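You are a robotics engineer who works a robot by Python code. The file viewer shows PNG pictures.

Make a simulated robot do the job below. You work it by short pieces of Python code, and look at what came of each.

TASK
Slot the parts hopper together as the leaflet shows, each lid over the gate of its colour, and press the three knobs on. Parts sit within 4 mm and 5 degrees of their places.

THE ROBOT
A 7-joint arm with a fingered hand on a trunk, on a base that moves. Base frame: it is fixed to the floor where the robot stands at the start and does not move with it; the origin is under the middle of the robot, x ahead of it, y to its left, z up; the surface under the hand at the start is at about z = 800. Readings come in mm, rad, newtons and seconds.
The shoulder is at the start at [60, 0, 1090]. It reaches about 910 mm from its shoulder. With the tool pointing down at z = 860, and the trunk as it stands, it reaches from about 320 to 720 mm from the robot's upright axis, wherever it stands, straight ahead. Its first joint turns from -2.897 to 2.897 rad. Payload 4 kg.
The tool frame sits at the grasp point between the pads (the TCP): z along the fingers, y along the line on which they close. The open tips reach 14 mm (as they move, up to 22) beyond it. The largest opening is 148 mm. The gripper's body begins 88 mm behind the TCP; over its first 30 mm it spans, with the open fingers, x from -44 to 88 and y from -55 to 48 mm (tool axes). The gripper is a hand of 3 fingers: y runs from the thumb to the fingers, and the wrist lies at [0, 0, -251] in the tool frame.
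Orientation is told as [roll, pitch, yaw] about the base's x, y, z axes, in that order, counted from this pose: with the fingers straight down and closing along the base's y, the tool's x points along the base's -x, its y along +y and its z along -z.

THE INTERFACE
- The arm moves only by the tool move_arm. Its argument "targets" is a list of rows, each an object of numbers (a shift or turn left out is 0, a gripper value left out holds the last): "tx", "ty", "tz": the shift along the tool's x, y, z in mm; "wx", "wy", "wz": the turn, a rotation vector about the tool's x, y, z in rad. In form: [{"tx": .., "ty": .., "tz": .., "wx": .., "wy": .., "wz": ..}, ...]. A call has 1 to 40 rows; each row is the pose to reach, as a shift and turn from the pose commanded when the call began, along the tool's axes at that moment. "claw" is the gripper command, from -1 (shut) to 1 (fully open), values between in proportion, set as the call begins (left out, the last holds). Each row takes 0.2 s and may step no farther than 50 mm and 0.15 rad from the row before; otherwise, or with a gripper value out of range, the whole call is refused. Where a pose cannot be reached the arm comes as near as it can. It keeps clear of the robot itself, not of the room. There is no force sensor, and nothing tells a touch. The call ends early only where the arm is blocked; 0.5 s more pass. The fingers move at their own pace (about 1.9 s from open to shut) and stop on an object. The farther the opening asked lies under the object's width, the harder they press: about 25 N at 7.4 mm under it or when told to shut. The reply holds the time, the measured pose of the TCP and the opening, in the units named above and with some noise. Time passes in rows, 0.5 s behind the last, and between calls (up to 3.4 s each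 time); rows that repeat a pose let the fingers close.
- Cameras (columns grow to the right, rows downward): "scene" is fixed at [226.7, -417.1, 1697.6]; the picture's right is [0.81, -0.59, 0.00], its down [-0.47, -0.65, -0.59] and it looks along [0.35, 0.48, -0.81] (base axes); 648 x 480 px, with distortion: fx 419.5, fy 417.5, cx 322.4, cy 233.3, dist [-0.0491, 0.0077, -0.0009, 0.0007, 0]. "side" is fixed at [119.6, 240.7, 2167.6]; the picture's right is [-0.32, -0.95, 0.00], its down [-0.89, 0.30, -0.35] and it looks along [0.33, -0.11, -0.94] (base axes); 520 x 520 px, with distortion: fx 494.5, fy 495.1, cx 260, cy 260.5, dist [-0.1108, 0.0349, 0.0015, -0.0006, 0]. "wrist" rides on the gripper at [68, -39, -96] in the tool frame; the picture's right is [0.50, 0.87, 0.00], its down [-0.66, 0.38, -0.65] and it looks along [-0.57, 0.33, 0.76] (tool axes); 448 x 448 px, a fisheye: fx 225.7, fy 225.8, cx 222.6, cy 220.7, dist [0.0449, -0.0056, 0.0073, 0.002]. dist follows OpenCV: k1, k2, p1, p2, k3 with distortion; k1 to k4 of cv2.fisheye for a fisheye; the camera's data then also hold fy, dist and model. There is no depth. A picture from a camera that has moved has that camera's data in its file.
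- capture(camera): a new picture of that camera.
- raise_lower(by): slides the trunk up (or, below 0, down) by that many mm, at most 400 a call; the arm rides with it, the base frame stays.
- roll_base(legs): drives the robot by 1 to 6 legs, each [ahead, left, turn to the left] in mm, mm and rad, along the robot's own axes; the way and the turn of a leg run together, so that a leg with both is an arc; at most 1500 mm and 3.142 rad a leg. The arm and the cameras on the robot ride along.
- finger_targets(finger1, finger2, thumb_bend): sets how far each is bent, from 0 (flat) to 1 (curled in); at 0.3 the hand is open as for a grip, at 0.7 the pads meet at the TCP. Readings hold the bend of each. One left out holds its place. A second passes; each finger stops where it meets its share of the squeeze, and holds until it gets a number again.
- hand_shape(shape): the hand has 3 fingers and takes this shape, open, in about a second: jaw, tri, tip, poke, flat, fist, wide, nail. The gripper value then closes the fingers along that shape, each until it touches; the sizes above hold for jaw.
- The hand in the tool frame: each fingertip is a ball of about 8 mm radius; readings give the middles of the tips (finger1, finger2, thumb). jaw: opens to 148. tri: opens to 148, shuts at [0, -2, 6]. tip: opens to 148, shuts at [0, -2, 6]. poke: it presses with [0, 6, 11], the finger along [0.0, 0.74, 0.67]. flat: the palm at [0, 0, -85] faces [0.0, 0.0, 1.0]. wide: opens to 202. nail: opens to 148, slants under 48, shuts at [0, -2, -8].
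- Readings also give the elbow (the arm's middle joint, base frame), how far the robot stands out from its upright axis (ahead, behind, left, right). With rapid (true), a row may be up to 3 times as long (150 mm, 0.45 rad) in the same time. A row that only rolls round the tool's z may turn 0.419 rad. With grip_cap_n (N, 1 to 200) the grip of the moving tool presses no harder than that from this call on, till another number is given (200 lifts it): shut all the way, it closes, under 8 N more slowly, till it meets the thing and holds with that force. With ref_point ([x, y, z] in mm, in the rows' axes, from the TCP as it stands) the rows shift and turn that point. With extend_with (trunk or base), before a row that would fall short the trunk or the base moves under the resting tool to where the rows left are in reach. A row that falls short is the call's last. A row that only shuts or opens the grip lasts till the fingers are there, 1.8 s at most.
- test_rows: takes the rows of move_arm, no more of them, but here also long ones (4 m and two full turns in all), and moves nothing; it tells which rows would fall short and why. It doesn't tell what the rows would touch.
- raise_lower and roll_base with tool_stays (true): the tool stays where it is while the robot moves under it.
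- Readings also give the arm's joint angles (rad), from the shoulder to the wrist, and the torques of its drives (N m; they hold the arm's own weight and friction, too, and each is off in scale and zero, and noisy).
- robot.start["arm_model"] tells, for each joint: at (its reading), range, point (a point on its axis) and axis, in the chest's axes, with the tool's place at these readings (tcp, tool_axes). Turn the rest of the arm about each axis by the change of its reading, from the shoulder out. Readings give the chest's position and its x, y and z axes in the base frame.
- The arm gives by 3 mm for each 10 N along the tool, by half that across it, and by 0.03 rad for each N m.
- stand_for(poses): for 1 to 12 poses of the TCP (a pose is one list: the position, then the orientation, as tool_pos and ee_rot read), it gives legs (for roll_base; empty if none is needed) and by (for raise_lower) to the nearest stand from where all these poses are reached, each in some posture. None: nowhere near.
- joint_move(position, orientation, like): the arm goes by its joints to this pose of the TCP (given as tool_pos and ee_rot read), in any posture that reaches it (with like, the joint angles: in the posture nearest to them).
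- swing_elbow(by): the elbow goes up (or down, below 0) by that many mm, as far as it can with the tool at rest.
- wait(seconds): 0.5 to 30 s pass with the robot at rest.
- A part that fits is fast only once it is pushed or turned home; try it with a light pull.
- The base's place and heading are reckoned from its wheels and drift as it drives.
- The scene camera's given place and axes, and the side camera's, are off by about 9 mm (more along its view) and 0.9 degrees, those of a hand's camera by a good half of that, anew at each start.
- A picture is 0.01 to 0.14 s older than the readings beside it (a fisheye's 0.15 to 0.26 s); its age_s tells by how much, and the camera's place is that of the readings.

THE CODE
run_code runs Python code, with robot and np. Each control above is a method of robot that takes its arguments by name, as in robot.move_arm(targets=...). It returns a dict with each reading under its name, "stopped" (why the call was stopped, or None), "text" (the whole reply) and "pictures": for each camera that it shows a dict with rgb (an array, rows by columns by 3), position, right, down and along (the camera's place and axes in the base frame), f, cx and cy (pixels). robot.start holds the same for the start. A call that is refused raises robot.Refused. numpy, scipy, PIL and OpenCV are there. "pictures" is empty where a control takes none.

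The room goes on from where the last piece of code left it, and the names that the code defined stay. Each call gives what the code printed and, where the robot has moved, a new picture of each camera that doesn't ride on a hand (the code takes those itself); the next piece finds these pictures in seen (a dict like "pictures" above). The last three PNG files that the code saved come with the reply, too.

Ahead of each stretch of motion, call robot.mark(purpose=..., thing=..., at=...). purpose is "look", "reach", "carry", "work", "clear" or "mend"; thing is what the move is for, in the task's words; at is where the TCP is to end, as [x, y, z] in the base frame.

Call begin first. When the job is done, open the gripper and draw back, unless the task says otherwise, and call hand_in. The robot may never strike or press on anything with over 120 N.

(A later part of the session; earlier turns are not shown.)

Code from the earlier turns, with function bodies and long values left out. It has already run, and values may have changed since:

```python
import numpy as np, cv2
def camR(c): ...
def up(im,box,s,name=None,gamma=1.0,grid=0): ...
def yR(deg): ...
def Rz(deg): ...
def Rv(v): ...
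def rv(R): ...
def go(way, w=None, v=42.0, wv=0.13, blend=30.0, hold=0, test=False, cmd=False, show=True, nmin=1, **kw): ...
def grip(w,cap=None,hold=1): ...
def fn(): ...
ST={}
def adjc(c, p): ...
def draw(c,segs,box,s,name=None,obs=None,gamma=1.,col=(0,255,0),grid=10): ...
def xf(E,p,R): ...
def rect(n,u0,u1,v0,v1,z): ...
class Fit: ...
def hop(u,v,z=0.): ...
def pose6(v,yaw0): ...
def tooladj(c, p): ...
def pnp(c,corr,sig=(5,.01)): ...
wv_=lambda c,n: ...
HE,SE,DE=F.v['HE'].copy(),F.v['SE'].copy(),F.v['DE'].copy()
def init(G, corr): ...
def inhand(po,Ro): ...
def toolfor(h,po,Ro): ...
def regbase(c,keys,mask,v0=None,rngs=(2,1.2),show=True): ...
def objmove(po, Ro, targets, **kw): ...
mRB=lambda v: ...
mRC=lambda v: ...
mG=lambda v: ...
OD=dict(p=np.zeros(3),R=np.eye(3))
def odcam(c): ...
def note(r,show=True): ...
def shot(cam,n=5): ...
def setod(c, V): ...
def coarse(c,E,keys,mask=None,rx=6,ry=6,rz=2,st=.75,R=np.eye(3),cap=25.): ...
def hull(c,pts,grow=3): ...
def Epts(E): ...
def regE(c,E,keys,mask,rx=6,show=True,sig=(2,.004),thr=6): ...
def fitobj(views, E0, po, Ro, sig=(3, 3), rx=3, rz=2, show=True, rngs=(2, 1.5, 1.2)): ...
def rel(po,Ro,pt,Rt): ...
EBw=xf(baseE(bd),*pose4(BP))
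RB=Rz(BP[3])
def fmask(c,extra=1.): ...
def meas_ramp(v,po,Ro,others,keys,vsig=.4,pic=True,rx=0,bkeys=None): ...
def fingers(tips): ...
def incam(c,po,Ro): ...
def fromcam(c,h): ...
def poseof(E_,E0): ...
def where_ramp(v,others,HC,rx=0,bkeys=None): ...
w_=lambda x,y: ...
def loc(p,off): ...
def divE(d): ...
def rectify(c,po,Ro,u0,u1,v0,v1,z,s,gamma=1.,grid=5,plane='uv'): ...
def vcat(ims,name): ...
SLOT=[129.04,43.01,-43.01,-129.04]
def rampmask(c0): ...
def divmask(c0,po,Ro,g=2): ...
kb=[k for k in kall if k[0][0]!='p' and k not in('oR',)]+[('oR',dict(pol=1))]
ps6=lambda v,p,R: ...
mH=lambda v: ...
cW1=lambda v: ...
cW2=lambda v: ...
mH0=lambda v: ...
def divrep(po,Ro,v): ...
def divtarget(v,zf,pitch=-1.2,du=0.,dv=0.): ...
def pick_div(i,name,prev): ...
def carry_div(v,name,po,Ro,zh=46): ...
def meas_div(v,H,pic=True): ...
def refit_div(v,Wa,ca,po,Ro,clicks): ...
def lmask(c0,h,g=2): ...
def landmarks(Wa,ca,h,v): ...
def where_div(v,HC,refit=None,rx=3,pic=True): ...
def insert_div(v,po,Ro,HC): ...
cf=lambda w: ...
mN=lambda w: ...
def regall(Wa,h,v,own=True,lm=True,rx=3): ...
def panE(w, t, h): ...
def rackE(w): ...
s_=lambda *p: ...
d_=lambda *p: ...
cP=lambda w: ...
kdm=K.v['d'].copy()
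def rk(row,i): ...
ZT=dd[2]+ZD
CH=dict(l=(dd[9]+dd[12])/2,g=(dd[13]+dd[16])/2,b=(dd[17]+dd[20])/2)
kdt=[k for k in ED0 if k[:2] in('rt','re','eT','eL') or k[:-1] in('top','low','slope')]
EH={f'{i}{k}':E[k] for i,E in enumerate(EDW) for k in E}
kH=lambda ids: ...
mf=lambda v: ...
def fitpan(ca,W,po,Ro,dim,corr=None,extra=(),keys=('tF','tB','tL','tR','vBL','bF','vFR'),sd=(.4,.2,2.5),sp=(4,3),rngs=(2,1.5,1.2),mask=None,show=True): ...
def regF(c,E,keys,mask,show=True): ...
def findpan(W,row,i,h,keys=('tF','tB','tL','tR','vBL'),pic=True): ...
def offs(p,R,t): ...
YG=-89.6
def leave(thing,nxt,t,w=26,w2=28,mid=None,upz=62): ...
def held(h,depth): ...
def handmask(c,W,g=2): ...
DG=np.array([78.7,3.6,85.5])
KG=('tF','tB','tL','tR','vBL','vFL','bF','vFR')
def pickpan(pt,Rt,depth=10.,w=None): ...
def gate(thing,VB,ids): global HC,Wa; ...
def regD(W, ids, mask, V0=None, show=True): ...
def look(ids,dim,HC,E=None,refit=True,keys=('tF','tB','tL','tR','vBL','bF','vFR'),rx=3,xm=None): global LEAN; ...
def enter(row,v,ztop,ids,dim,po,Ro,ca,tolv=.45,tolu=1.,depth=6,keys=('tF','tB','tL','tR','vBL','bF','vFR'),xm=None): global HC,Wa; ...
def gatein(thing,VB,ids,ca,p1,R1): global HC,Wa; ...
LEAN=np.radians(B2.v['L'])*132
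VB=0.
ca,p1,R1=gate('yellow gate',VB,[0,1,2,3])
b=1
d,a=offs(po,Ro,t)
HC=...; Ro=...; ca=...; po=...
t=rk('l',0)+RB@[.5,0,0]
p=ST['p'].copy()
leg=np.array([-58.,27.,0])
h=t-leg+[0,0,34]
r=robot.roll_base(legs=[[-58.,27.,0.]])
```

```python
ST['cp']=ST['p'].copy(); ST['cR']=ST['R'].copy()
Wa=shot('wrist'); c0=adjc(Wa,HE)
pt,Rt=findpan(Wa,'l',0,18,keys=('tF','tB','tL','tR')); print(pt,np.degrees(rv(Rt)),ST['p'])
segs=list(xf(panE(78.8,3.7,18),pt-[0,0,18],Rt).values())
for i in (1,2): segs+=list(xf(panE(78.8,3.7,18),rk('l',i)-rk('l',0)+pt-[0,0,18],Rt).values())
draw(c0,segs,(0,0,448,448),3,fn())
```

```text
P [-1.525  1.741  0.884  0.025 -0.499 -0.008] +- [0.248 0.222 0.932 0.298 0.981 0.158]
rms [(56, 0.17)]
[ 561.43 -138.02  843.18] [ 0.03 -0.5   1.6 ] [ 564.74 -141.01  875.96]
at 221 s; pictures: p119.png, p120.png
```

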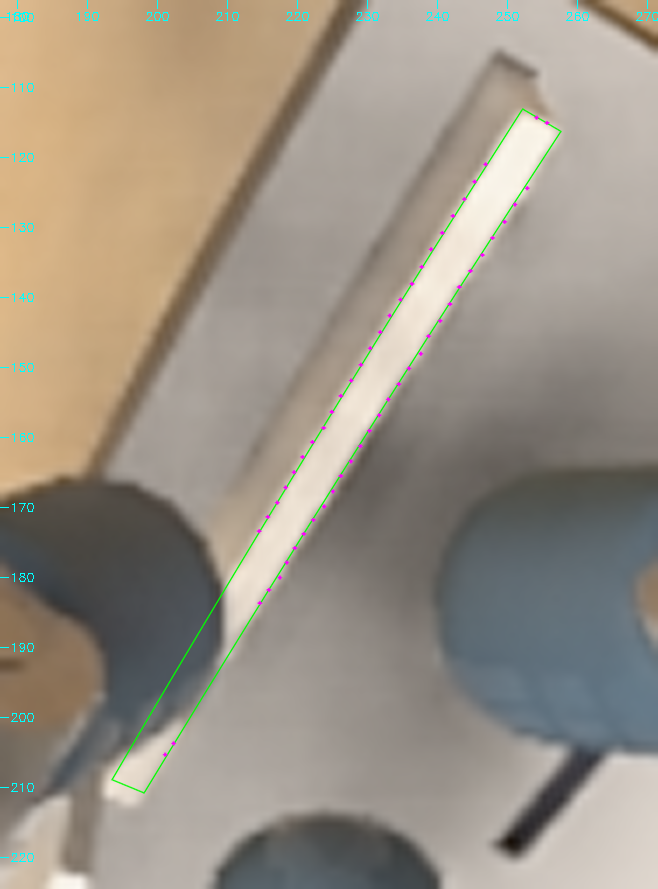

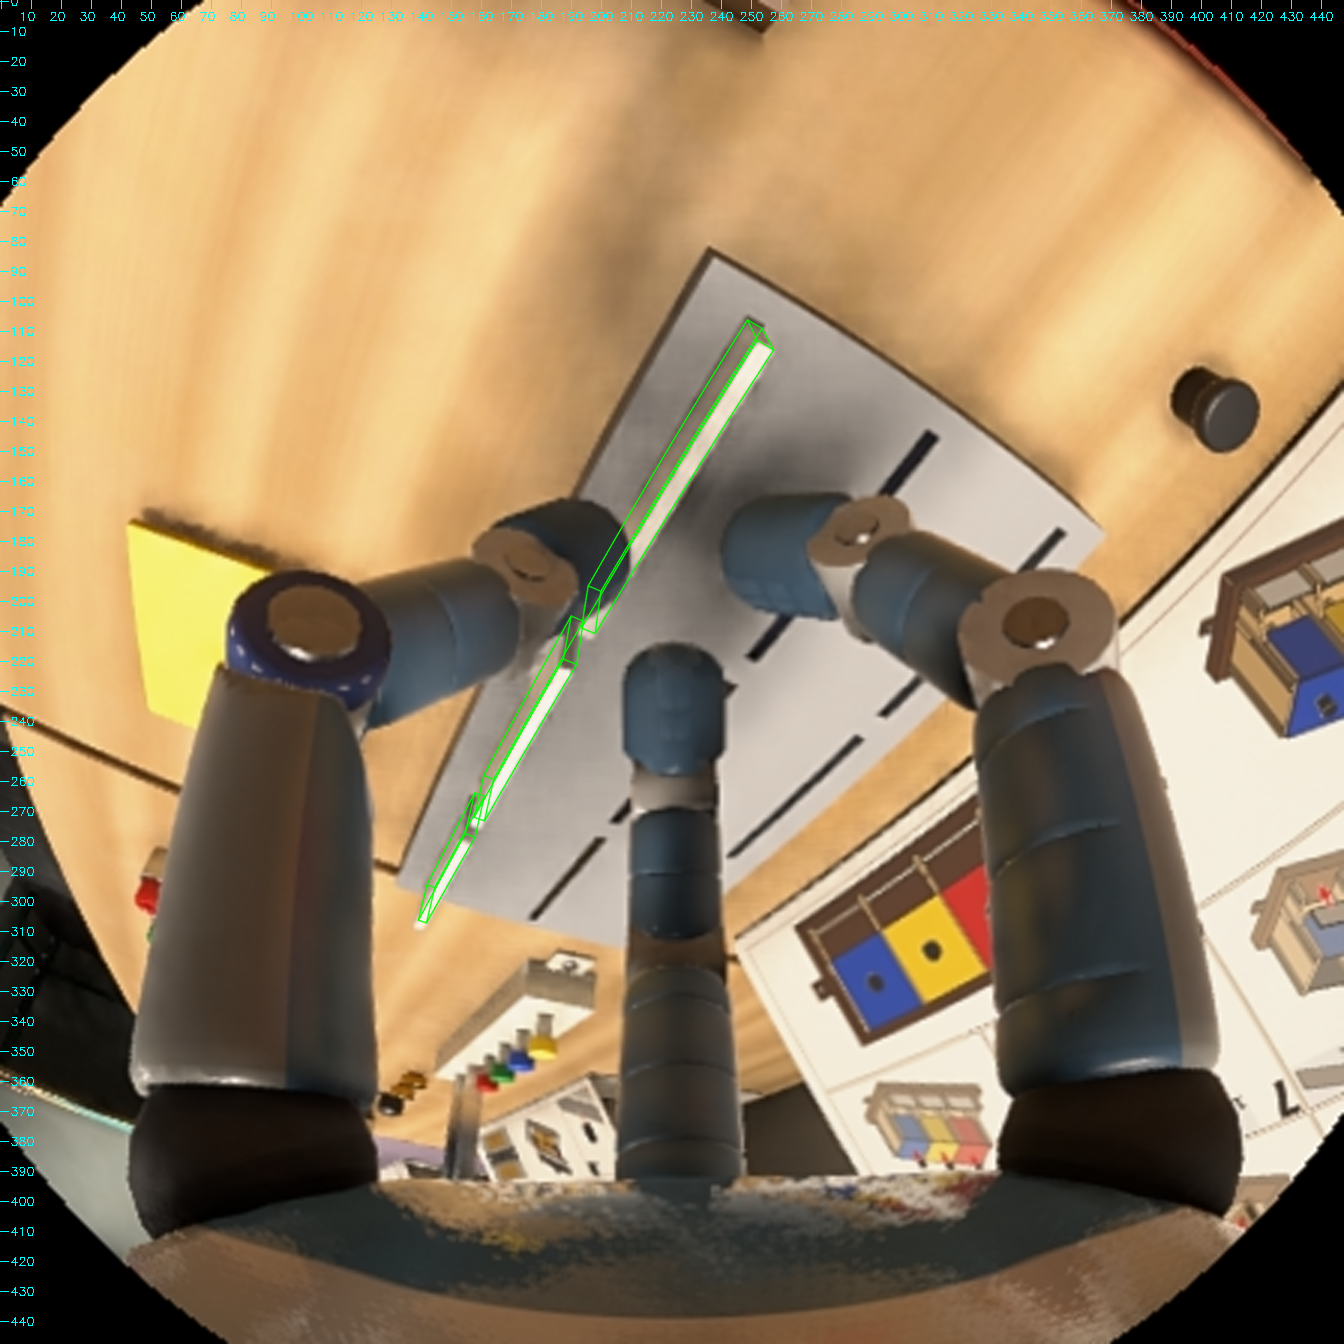

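```python
G=Fit(); G.add('P',np.zeros(6),[3,3,4,.2,1,.7]); G.add('zr',[-19.],[4.]); G.add('r',[-20.,55.,120,-235],[8,8,10,10])
Et=xf(panE(78.9,3.9,18),np.array([0,0,-18.]),np.eye(3))
def mf(v):
    p,R=ps6(v['P'],pt,RB); E=xf(Et,p,R); Ry=Rz(np.radians(1.61+v['P'][5]))
    for i in (1,2): E.update({f'{i}{k}':e for k,e in xf(Et,p+Ry@[0,-i*kdm[2],0],R).items()})
    E.update(xf(rect('r',v['r'][0],v['r'][2],v['r'][3],v['r'][1],v['zr'][0]),p,Ry))
    E['sl']=(p+R@[-2.3,39.9,v['zr'][0]],p+R@[-2.3,-10,v['zr'][0]])
    return E
init(G,[(c0,mf,'tF',1,np.array([252.3,113])),(c0,mf,'tB',0,np.array([257.5,116.3])),(c0,mf,'tF',0,np.array([192.3,210.5])),(c0,mf,'tB',1,np.array([196.7,212.7])),(c0,mf,'rF',1,np.array([236,83.5])),(c0,mf,'rL',1,np.array([367.5,175])),(c0,mf,'rF',0,np.array([132,293.5])),(c0,mf,'sl',0,np.array([248.3,105.5]))])
G.see(lambda v:c0,mf,['tF','tB','tL','tR','1tF','1tB','1tL','1tR','2tF','2tB','2tR','sl'],mask=fmask(Wa,-1),thr=2.5); G.solve((1.5,1.2))
print(ps6(G.v['P'],pt,RB)[0]); G.pic([0],(120,70,300,320),5,fn(),alledges=True)
```

```text
init res [-0.5  0.1  0.2  0.3 -0.1  0.   0.4 -0.2  3.3 -0.7 -2.2  2.4 -5.1 -2.1 -0.1 -0.4]
P [-0.99   0.492  3.565  0.102  0.022 -0.185] +- [0.089 0.191 0.315 0.17  0.903 0.106]
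zr [-19.47] +- [1.461]
r [ -20.   55.  120. -235.] +- [ 8.  8. 10. 10.]
rms [(139, 0.19)]
[ 560.42 -137.56  846.74]
at 221 s; pictures: p121.png
```

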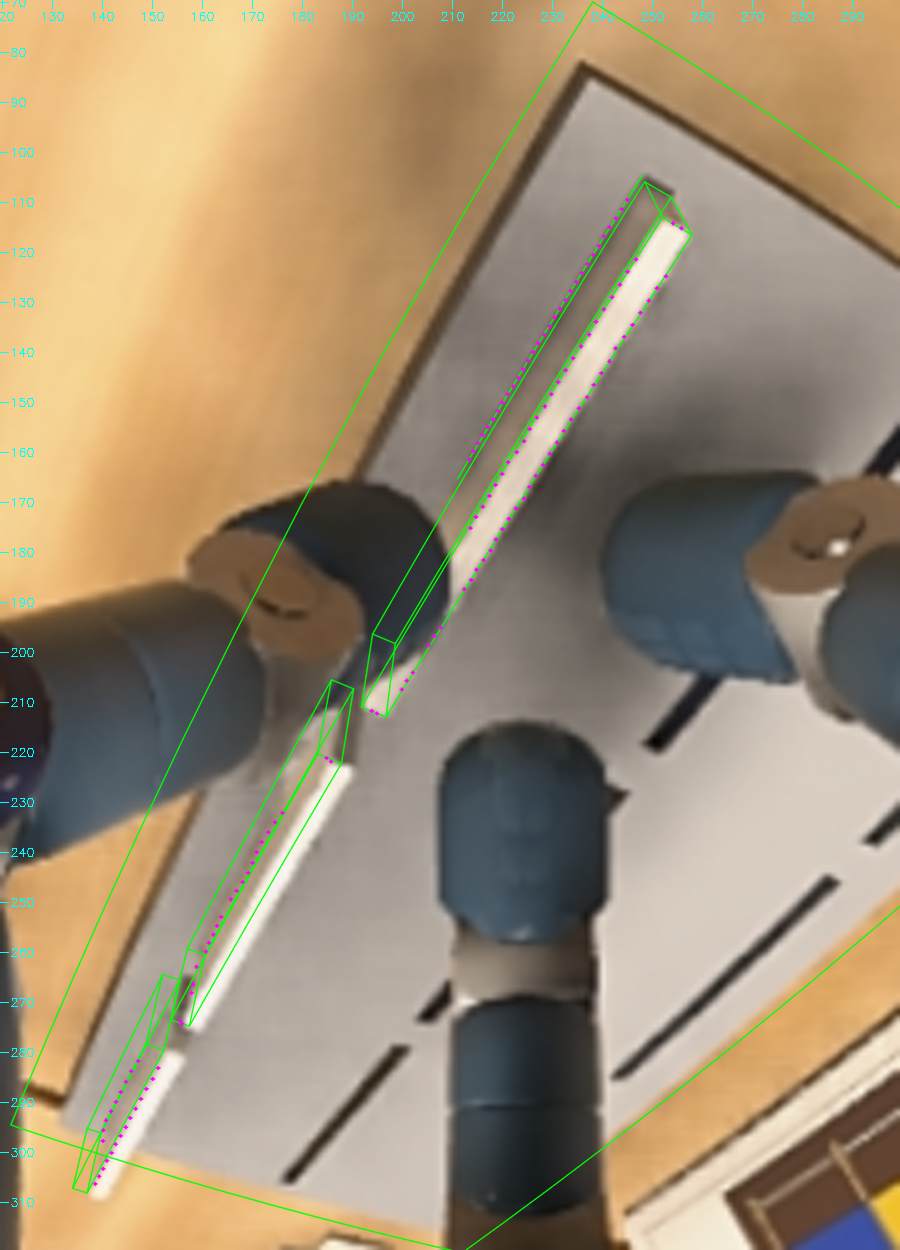

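```python
def findlip(W,i,z0=845.5):
    c0=adjc(W,HE); top=rk('l',i).copy(); top[2]=z0; top+=LO; Et=xf(panE(78.9,3.9,18),np.array([0,0,-18.]),np.eye(3)); m=fmask(W,-1); keys=['tF','tB','tL','tR']
    d=coarse(c0,xf(Et,top,RB),keys,m,5,5,0,.5,RB)
    G=Fit(); G.add('P',np.r_[RB.T@d,0,0,0],[3,3,1.5,.2,.5,.7]); mf=lambda v:xf(Et,*ps6(v['P'],top,RB))
    G.see(lambda v:c0,mf,keys,mask=m,thr=2.5); G.solve((2,1.5,1.2)); G.pic([0],(175,95,275,235),8,fn(),gamma=1.)
    return ps6(G.v['P'],top,RB)
LO=np.array([-2.3,2.,0]); pt,Rt=findlip(Wa,0); print(pt)
HL=37.; HTl=held(HL,3.5)
tilt=lambda a:RB@Rv([0,-np.radians(a),0])   # top leans to the front
print(tilt(10)@[0,0,1])
for v in (86.03,0,-86.03):
    pT,RT=toolfor(HTl,hop(CH['l'],v,48),tilt(8)); pE,RE=toolfor(HTl,hop(CH['l'],v,0),tilt(11))
    go([(ST['p']+[0,0,40],ST['R']),(pT+[-20,-60,30],RT),(pT,RT),(pE,RE)],test=True); print(pT,pE)
```

```text
P [-0.158  0.083  0.859 -0.04   0.091 -0.213] +- [0.135 0.209 0.492 0.197 0.496 0.126]
rms [(63, 0.15)]
[ 560.54 -137.64  846.36]
[-0.17 -0.    0.98]
14 every row is in reach
fingertips at the last pose, as now bent (base frame): [[393.0, 199.0, 853.0], [393.0, 167.0, 854.0], [366.0, 183.0, 848.0]]
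[381.88 185.73 906.69] [380.28 185.69 858.56]
13 every row is in reach
fingertips at the last pose, as now bent (base frame): [[395.0, 113.0, 854.0], [395.0, 81.0, 854.0], [368.0, 97.0, 849.0]]
[384.29  99.73 906.69] [382.7   99.69 858.56]
11 every row is in reach
fingertips at the last pose, as now bent (base frame): [[398.0, 27.0, 854.0], [398.0, -5.0, 854.0], [371.0, 11.0, 849.0]]
[386.71  13.74 906.69] [385.12  13.69 858.56]
at 221 s; pictures: scene, side, p122.png
```

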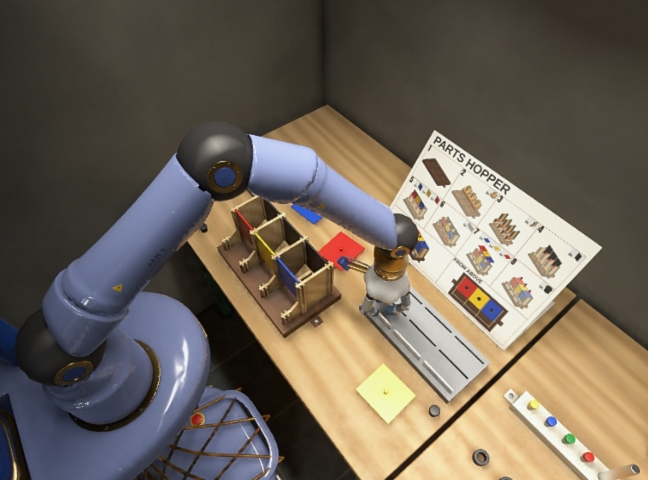

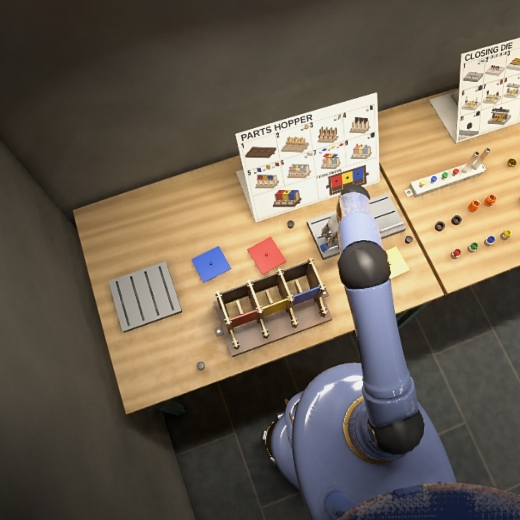

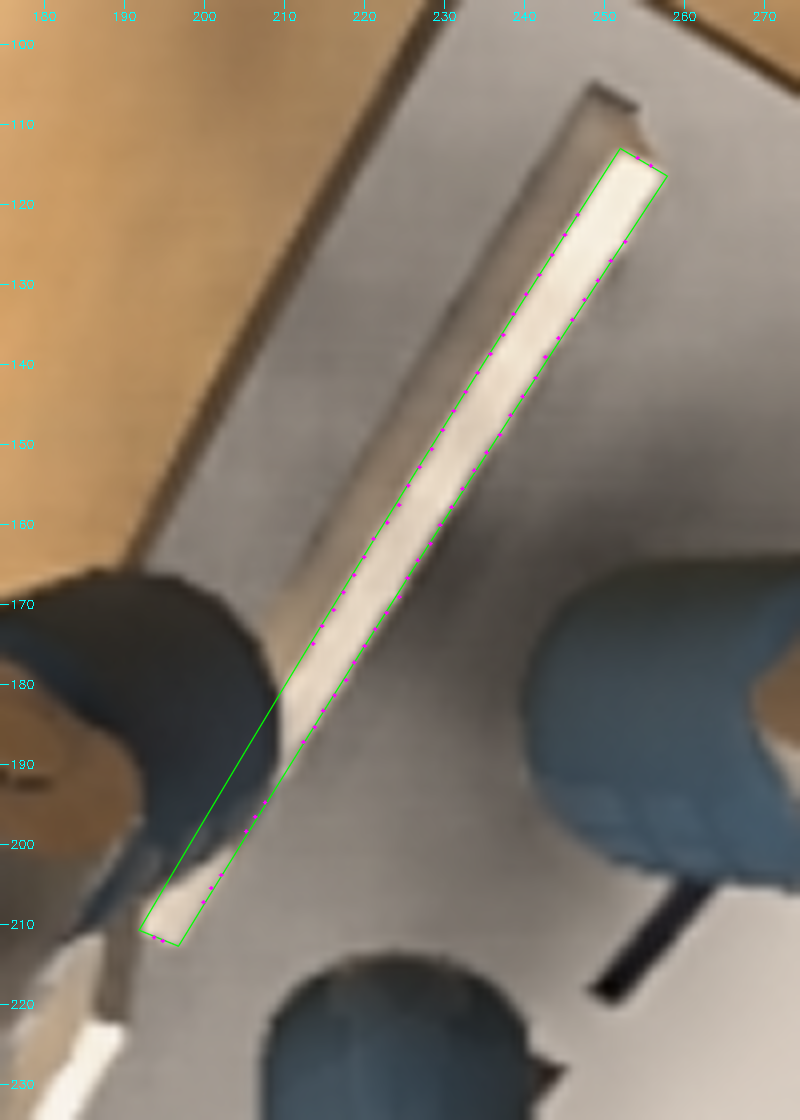

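```python
ZL=37.5
def lipcarry(thing,VB,pt,TL=8.):
    g,Rg=pickpan(pt,RB,pt[2]-842.,w=27)
    H=held(HL,pt[2]-842.-1)
    pT,RT=toolfor(H,hop(CH['l']-1.5,VB+1,ZL+12),tilt(TL))
    robot.mark(purpose='carry',thing=thing,at=[float(x) for x in pT])
    a=np.r_[pT[:2]+[6,-22],1008]; dv=(a-g)[:2]; dv/=np.linalg.norm(dv)
    go([(g+[0,0,105],Rg),(np.r_[g[:2]+dv*55,1008],Rg),(a,RT),(pT+[-6,0,40],RT),(pT,RT)],v=38,blend=32,hold=2)
    return H
VB=86.03; H=lipcarry('first lip',VB,pt)
Wa=shot('wrist'); c0=adjc(Wa,HE); po,Ro=Wa['tp']+Wa['tR']@H[0],Wa['tR']@H[1]; DL=np.array([78.9,3.9,HL])
draw(c0,[EH[k] for k in kH([0,1,2])]+list(xf(panE(*DL),po,Ro).values()),(100,20,448,330),4,fn(),gamma=.8)
up(c0['rgbf'],(100,20,448,330),4,fn(),gamma=.8)
```

```text
t 221.9 p [ 562.87 -139.33  841.78] rpy [  0.06   0.13 -89.67] w 27.4 tips [[18.7, 11.3, 6.2], [-18.8, 10.6, 5.8], [0.3, -22.3, 6.4]] 
  q [0.003, 0.949, -0.335, 1.559, 0.428, 0.707, -0.543] tq [0.1, -19.9, -2.29, -4.54, 0.01, -0.02, -0.02] base [-0.0, -18.9, 0.002] chest z 1148.7  
t 223.4 p [ 563.02 -139.23  841.5 ] rpy [  0.08   0.13 -89.65] w 2.3 tips [[7.4, 4.8, 5.6], [-4.7, 5.2, 6.5], [-0.4, -10.4, 5.9]] 
  q [0.003, 0.951, -0.335, 1.559, 0.428, 0.705, -0.543] tq [-0.17, -19.51, -2.29, -4.7, 0.08, -0.07, 0.01] base [-0.1, -18.9, 0.002] chest z 1149.9  
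t 227.6 p [380.73 187.9  907.75] rpy [  7.63  -0.44 -90.43] w 3.2 tips [[6.4, 5.1, 4.2], [-3.4, 5.1, 5.1], [0.1, -8.3, 4.7]] 
  q [-0.885, 0.489, -0.295, 2.229, 0.157, 0.342, 0.49] tq [0.43, -13.26, -1.23, -3.95, 0.0, -0.08, -0.05] base [-0.1, -18.9, 0.002] chest z 1149.7
at 228 s; pictures: scene, side, p123.png, p124.png
```

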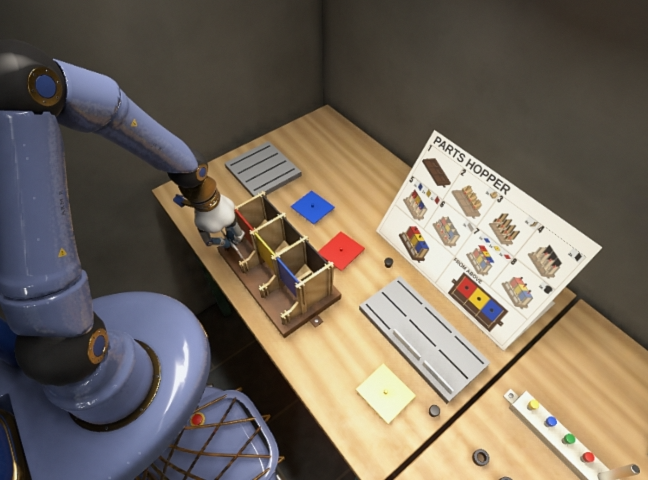

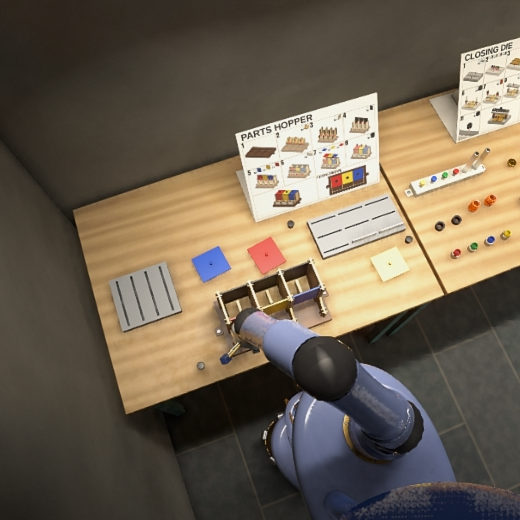

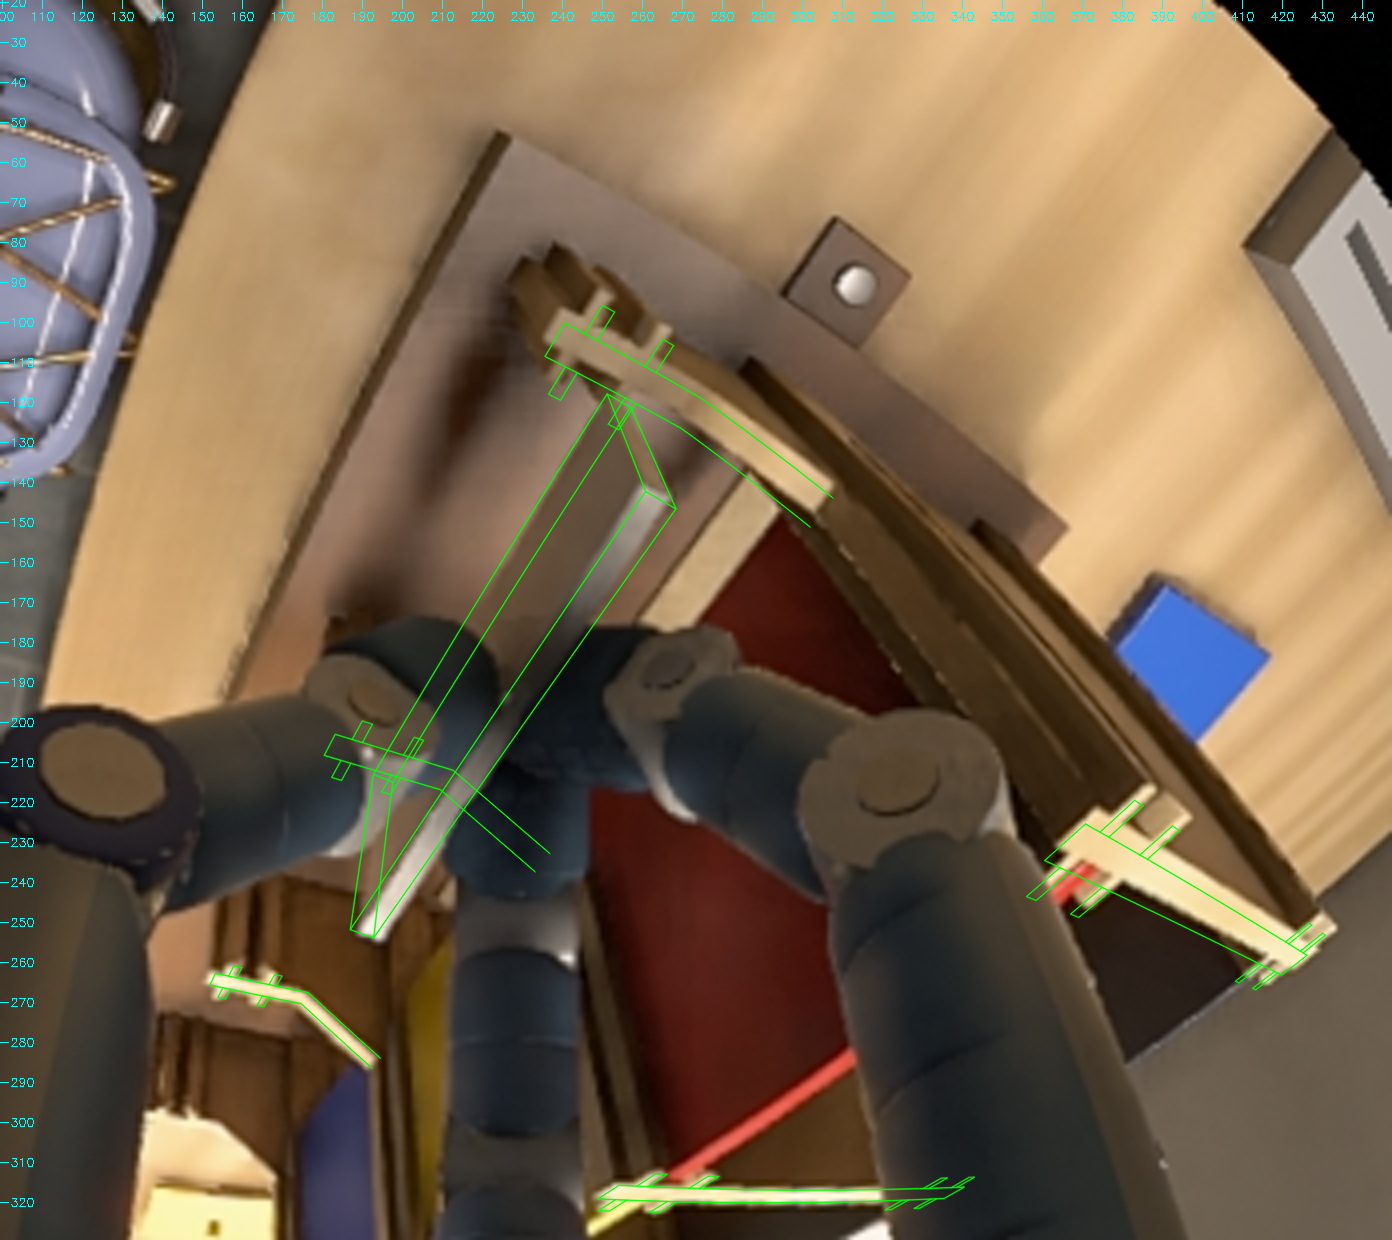

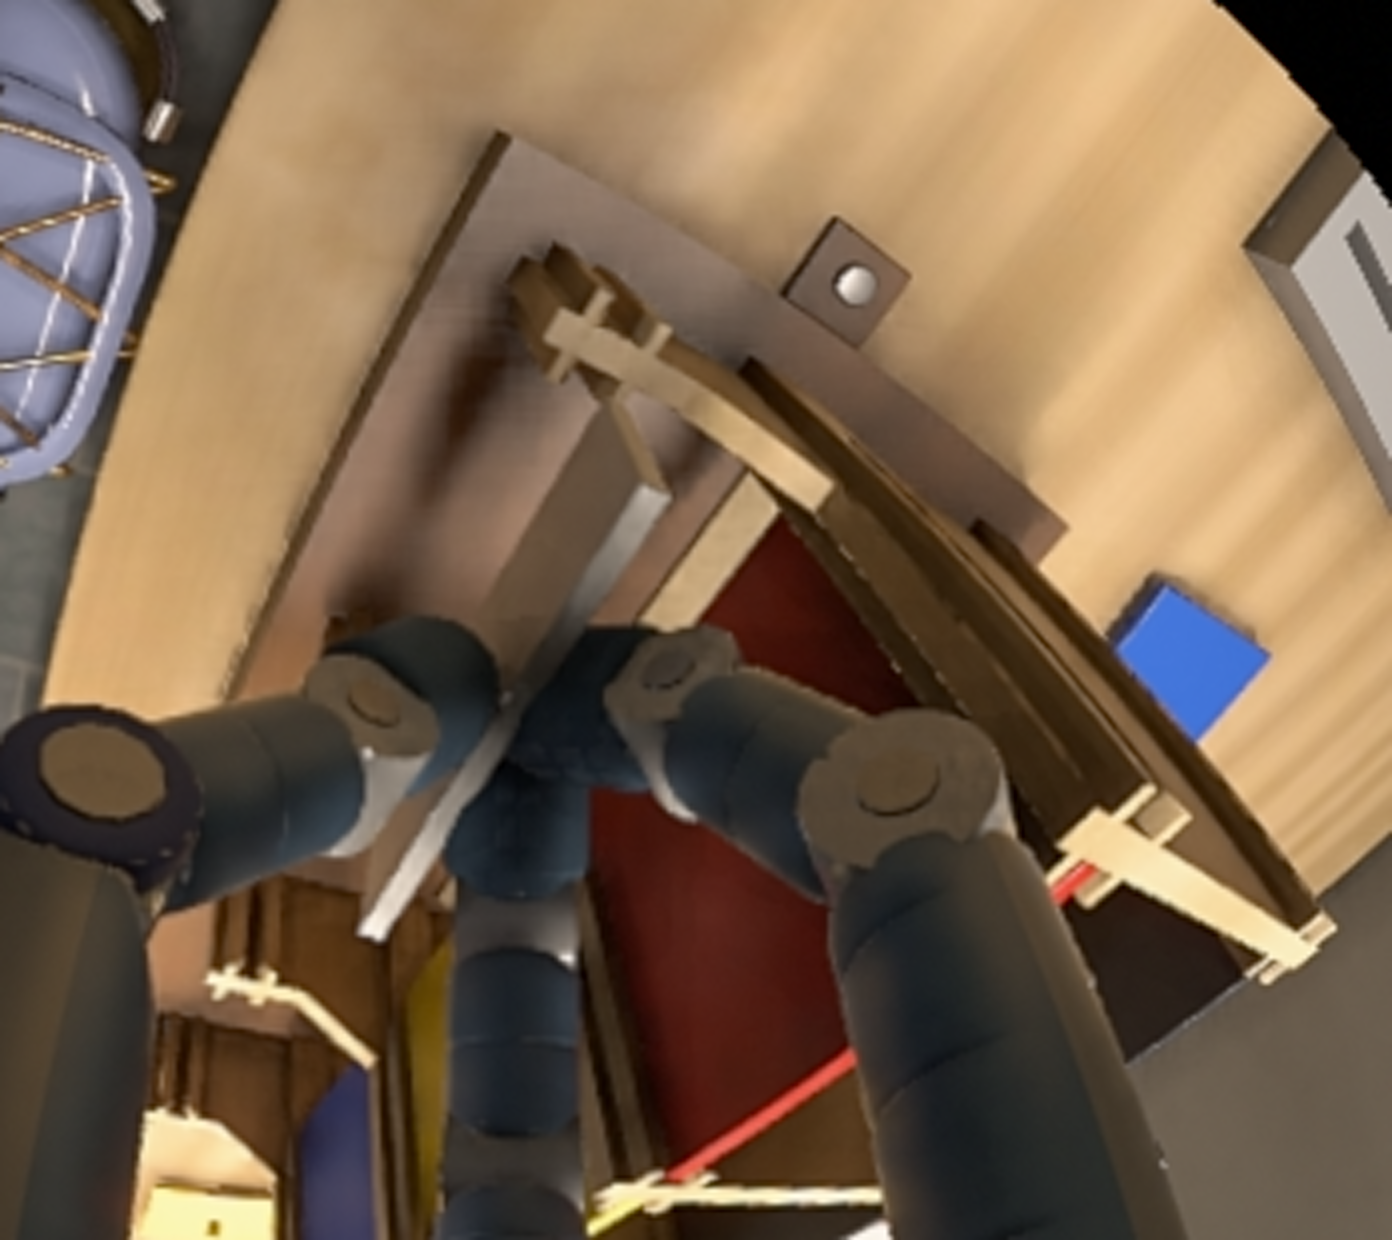

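```python
klow=[k for k in kdt if k.startswith(('low','slope','rt0','rt1','re0','re1','eLow'))]; ktop=[k for k in kdt if k not in klow]
print(kb, list(EBw.keys())[:30])
def regK(W,keys,mask,V0=None,show=True,rx=5):
    global LEAN
    c0=adjc(W,HE); E0=dict(EH); E0.update({'B'+k:e for k,e in EBw.items()})
    if V0 is None: V0=np.r_[-coarse(c0,E0,keys,mask,rx,rx,3),0,0,0]
    B=Fit(); B.add('V',V0,[2]*3+[.005]*3); B.add('L',np.zeros(4),[.3]*4); B.add('U',np.zeros(4),[.25]*4)
    def mf(v):
        E=dict(E0)
        for i in range(4):
            o=hop(0,SLOT[i],-10); Q=RB@Rv([-np.radians(v['L'][i]),0,0])@RB.T
            for k in keys:
                if k[0]==str(i): E[k]=tuple(o+Q@(np.array(a)-o)+RB[:,0]*v['U'][i] for a in E0[k])
        return E
    cf=lambda v:tooladj(c0,v['V']); B.see(cf,mf,keys,mask=mask,thr=4); B.solve((2.5,1.5,1.2),show); LEAN=np.radians(B.v['L'])*132
    return cf(B.v),B
K=lambda i,ks:[f'{i}{k}' for k in ks]
keysL=K(0,kdt)+K(1,ktop)+K(2,klow)+K(3,klow)
m=hull(c0,Epts(xf(panE(*DL),po,Ro)),3)|fmask(Wa)
ca,B=regK(Wa,keysL,m)
B.pic([0],(120,60,448,330),5,fn(),gamma=.8)
po,Ro=fromcam(ca,incam(c0,po,Ro))
corr=[(ca,'vFL',0,(251.3,119.3)),(ca,'vFL',1,(260.7,140.7)),(ca,'vBL',1,(267.6,144)),(ca,'tR',1,(189,253.3)),(ca,'tR',0,(194.8,255.3))]
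p1,R1,G=fitpan(ca,Wa,po,Ro,DL,corr,sd=(.05,.1,3),sp=(3,2),keys=KG)
print(offs(p1,R1,hop(CH['l'],VB,ZL))); G.pic([0],(175,100,290,270),8,fn(),gamma=.8)
```

```text
['oF', 'oL', 'oB', 's0L', 's0R', 's1L', 's1R', 's2L', 's2R', 's3L', 's3R', ('s0F', {'t0': 0.3, 't1': 0.7}), ('s0B', {'t0': 0.3, 't1': 0.7}), ('s1F', {'t0': 0.3, 't1': 0.7}), ('s1B', {'t0': 0.3, 't1': 0.7}), ('s2F', {'t0': 0.3, 't1': 0.7}), ('s2B', {'t0': 0.3, 't1': 0.7}), ('s3F', {'t0': 0.3, 't1': 0.7}), ('s3B', {'t0': 0.3, 't1': 0.7}), ('oR', {'pol': 1})] ['oF', 'oL', 'oB', 'oR', 's0F', 's0L', 's0B', 's0R', 's1F', 's1L', 's1B', 's1R', 's2F', 's2L', 's2B', 's2R', 's3F', 's3L', 's3B', 's3R', 'p0F', 'p0L', 'p0B', 'p0R', 'f0F', 'f0L', 'f0B', 'f0R', 'p1F', 'p1L']
V [ 2.416 -2.207 -0.867  0.004  0.004 -0.001] +- [0.173 0.1   0.063 0.001 0.001 0.001]
L [ 0.02   0.226 -0.142 -0.087] +- [0.074 0.078 0.187 0.269]
U [ 0.297 -0.444  0.209 -0.068] +- [0.183 0.183 0.168 0.202]
rms [(329, 0.21)]
init res [-0.1 -0.1 -0.3 -0.4  0.4  0.5 -0.  -0.1  0.  -0. ]
P [ 1.162 -0.8   -1.234 -1.723 -0.956  1.039] +- [0.421 0.417 1.729 0.41  0.463 0.158]
d [78.901  3.738 37.397] +- [0.05  0.064 1.46 ]
rms [(86, 0.21)]
(array([ 2.4 , -0.88,  9.48]), array([-1.81, -8.56,  0.43]))
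at 228 s; pictures: p125.png, p126.png
```

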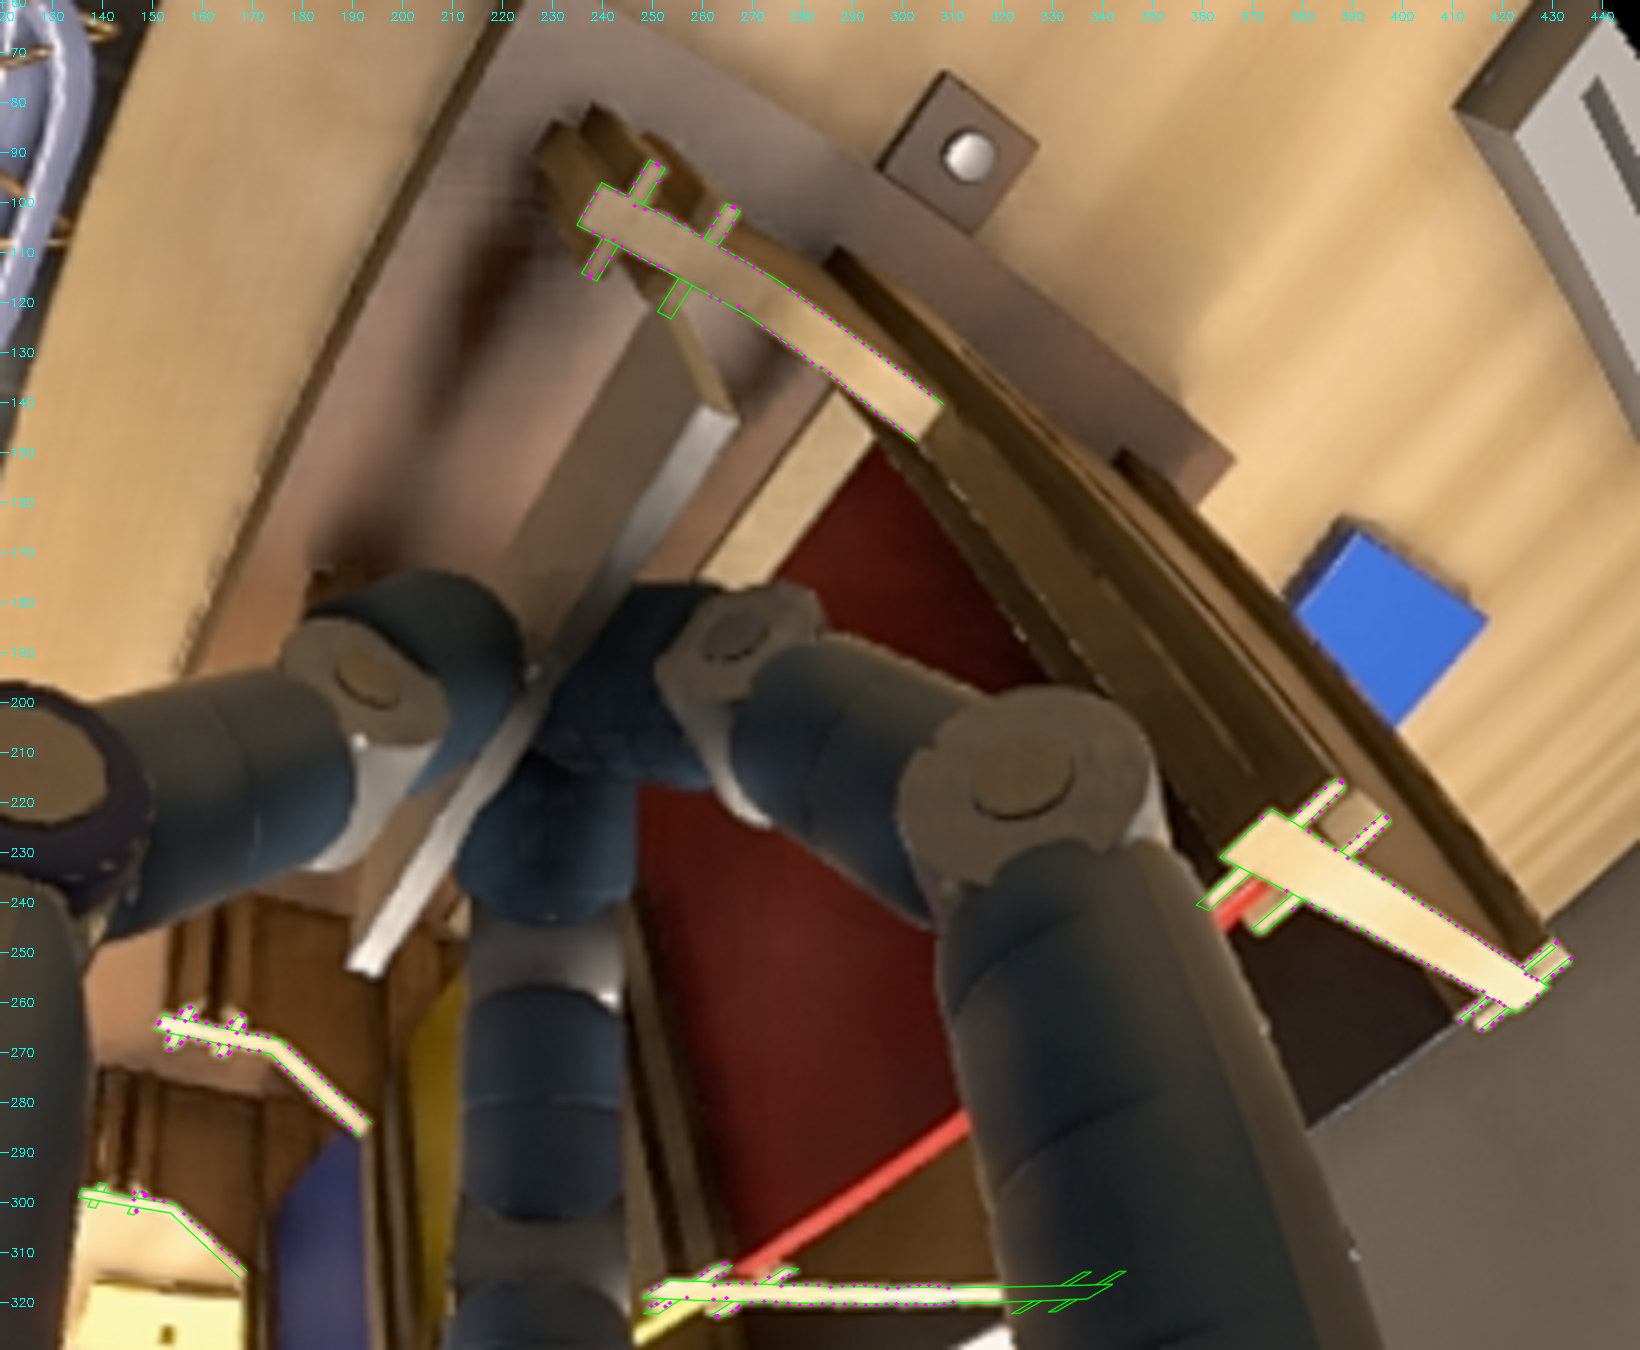

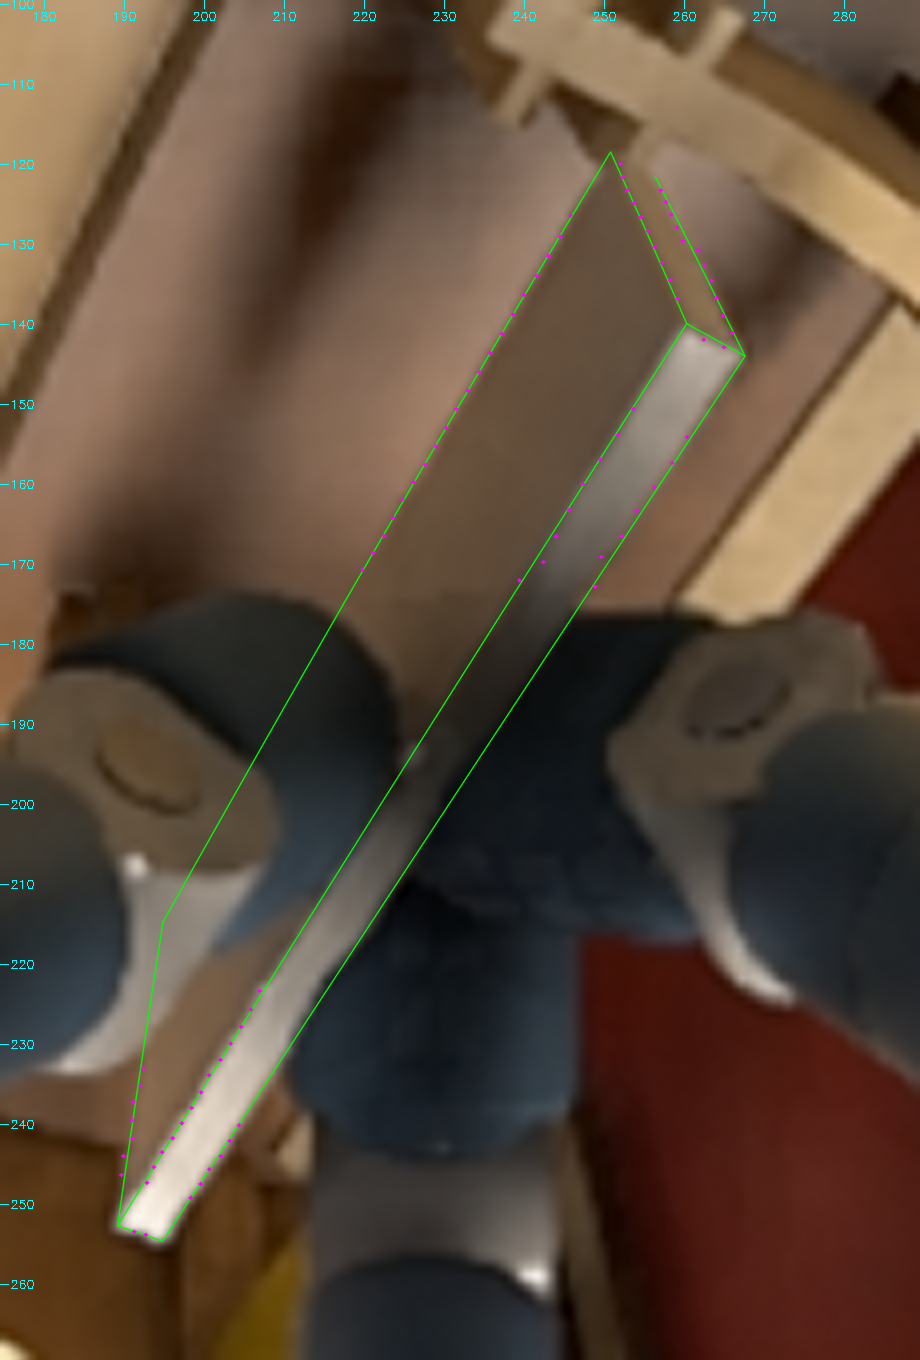

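```python
HL=37.7; DL=np.array([78.9,3.8,HL])
p1,R1,G=fitpan(ca,Wa,p1,R1,DL,None,sd=(.02,.05,.02),sp=(3,2),keys=KG); HC=incam(ca,p1,R1)
def truetool(ca,W):
    c0=adjc(W,HE); Q=camR(ca)@camR(c0).T; return ca['position']+Q@(W['tp']-c0['position']),Q@W['tR']
def clear(tp,tR,tips):
    out=[]
    bx=[((-24.7,70),(s-2.9,s+2.9),(0,122.1)) for s in SLOT]+[((-21.5,-8),(s-8,s+8),(0,122.1)) for s in SLOT]+[((-66.5,-53),(s-8,s+8),(0,37.5)) for s in SLOT]+[((-70,-24),(s-2.9,s+2.9),(0,37.5)) for s in SLOT]+[((-38,-24),(s-2.9,s+2.9),(0,52)) for s in SLOT]+[((-17,-12),(-130,130),(35,121))]
    lo=np.array([[a[0] for a in b] for b in bx]); hi=np.array([[a[1] for a in b] for b in bx])
    for J in fingers(tips):
        best=(99,)
        for n,(a,b,r) in enumerate(((J[0],J[1],13),(J[1],J[2],12),(J[2],J[3],10))):
            for t in np.linspace(0,1,12):
                p=RB.T@(tp+tR@(a+t*(b-a))-hop(0,0)); d=np.linalg.norm(np.maximum(0,np.maximum(lo-p,p-hi)),axis=1).min()-r
                if d<best[0]: best=(round(float(d),1),n,round(float(t),1))
        out.append(best)
    c=RB.T@(tp+tR@np.array([0,48,-88.])-hop(0,0)); return out,np.round(c,1)
tp,tR=truetool(ca,Wa); Ht=(tR.T@(p1-tp),tR.T@R1); print('lip in tool',Ht[0],'now',clear(tp,tR,Wa['tips']))
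for z,a in((ZL+2,8),(ZL-8,8),(15,9),(0,9),(0,11)):
    tp2,tR2=toolfor(Ht,hop(CH['l'],VB,z),tilt(a))
    # the channel keeps the pinch over its middle
    tip=tp2+tR2@[0,Ht[0][1],5]; sh=RB[:,0]*(CH['l']-1.5-(RB.T@(tip-hop(0,0)))[0])*(z<20)
    print(z,a,clear(tp2+sh,tR2,Wa['tips']))
```

```text
P [ 0.094 -0.086 -0.377 -0.084 -0.091 -0.039] +- [0.099 0.211 0.335 0.277 0.124 0.112]
d [78.9    3.762 37.7  ] +- [0.02  0.043 0.02 ]
rms [(85, 0.24)]
lip in tool [-0.22 -1.32 32.17] now ([(5.5, 0, 1.0), (8.9, 0, 1.0), (39.7, 2, 1.0)], array([-24. ,  84.5, 172.2]))
39.5 8 ([(6.9, 0, 1.0), (10.3, 0, 1.0), (35.2, 2, 1.0)], array([-25.1,  81.2, 164.5]))
29.5 8 ([(6.9, 0, 1.0), (10.3, 0, 1.0), (29.7, 2, 1.0)], array([-25.1,  81.2, 154.5]))
15 9 ([(6.2, 0, 1.0), (9.5, 0, 1.0), (25.2, 2, 1.0)], array([-25.2,  81.2, 140.6]))
0 9 ([(6.2, 0, 1.0), (8.4, 1, 0.5), (25.0, 2, 1.0)], array([-25.2,  81.2, 125.6]))
0 11 ([(8.0, 0, 1.0), (8.5, 1, 1.0), (25.0, 2, 1.0)], array([-28.6,  81.2, 126.7]))
at 228 s; pictures: none, as the robot has not moved
```

```python
RL=tilt(7.5)
def lookL(keys,HC,refit=True,kk=KG,sp=(1,1)):
    W=shot('wrist'); c0=adjc(W,HE); p,R=fromcam(c0,HC); m=hull(c0,Epts(xf(panE(*DL),p,R)),3)|fmask(W)
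    ca,B=regK(W,keys,m,show=False); print('V',B.v['V'],'lean',LEAN); p,R=fromcam(ca,HC); G=None
    if refit: p,R,G=fitpan(ca,W,p,R,DL,keys=kk,sd=(.02,.05,.02),sp=sp,rngs=(2,1.5,1.2))
    return W,ca,p,R,B,G
def offL(p,R,t): d,a=RB.T@(p-t),np.degrees(RB.T@rv(R@RL.T)); print('   off',d,a); return d,a
def enterlip(VB,keys,ca,po,Ro):
    global HC,Wa
    b=int(round(1-VB/86.03)); tgt=lambda:hop(CH['l'],VB+(LEAN[b]+LEAN[b+1])/2*.36,ZL)
    HC=incam(ca,po,Ro); objmove(po,Ro,[(tgt()+[0,0,3],RL)],v=6,hold=2)
    Wa,ca,po,Ro,B,G=lookL(keys,HC); t=tgt(); d,a=offL(po,Ro,t)
    if abs(d[1])>.9 or abs(d[0])>1.5 or np.abs(a).max()>1.3 or d[2]<1: print('not entered'); return ca,po,Ro,False
    HC=incam(ca,po,Ro); objmove(po,Ro,[(t+[0,0,1.8],RL),(t+RB@[.4,0,-7],RL)],v=3,hold=1,blend=1)
    Wa,ca,po,Ro,B,G=lookL(keys,HC); offL(po,Ro,tgt()); return ca,po,Ro,True
ca,po,Ro,ok=enterlip(VB,keysL,ca,p1,R1)
draw(ca,[EH[k] for k in keysL]+list(xf(panE(*DL),po,Ro).values()),(175,80,300,270),7,fn(),gamma=.8)
```

```text
t 228.5 p [379.67 187.15 901.53] rpy [  6.56   1.24 -90.61] w 3.2 tips [[6.4, 5.1, 4.2], [-3.4, 5.1, 5.1], [0.1, -8.3, 4.7]] 
  q [-0.81, 0.496, -0.234, 2.234, 0.195, 0.321, 0.436] tq [0.6, -13.08, -0.72, -3.67, 0.02, -0.13, -0.01] base [-0.1, -18.9, 0.002] chest z 1149.7  
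V [ 2.91 -1.17  0.26  0.    0.    0.  ] lean [ 0.06  0.53 -0.22 -0.28]
P [ 0.023 -0.116 -0.083 -0.094  0.003 -0.01 ] +- [0.095 0.2   0.316 0.267 0.117 0.108]
d [78.9    3.783 37.7  ] +- [0.02  0.042 0.02 ]
rms [(85, 0.16)]
   off [1.5  0.05 3.91] [-0.28 -0.22  0.11]
t 230.0 p [379.38 186.71 892.22] rpy [  6.29   1.57 -90.58] w 3.2 tips [[6.4, 5.1, 4.2], [-3.4, 5.1, 5.1], [0.1, -8.3, 4.7]] 
  q [-0.782, 0.522, -0.206, 2.234, 0.211, 0.295, 0.419] tq [-0.09, -13.25, -0.64, -3.03, 0.06, 0.14, 0.03] base [-0.1, -18.9, 0.002] chest z 1149.7  
V [ 1.7  -0.59 -1.23  0.    0.   -0.  ] lean [ 0.25  0.58  0.29 -0.19]
P [ 0.187 -0.052 -0.114  0.072 -0.247 -0.248] +- [0.1   0.212 0.329 0.286 0.125 0.114]
d [78.9    3.767 37.7  ] +- [0.02  0.042 0.02 ]
rms [(82, 0.29)]
   off [-0.02  0.33 -6.99] [ 0.16 -0.07 -0.14]
at 230 s; pictures: scene, side, p127.png
```

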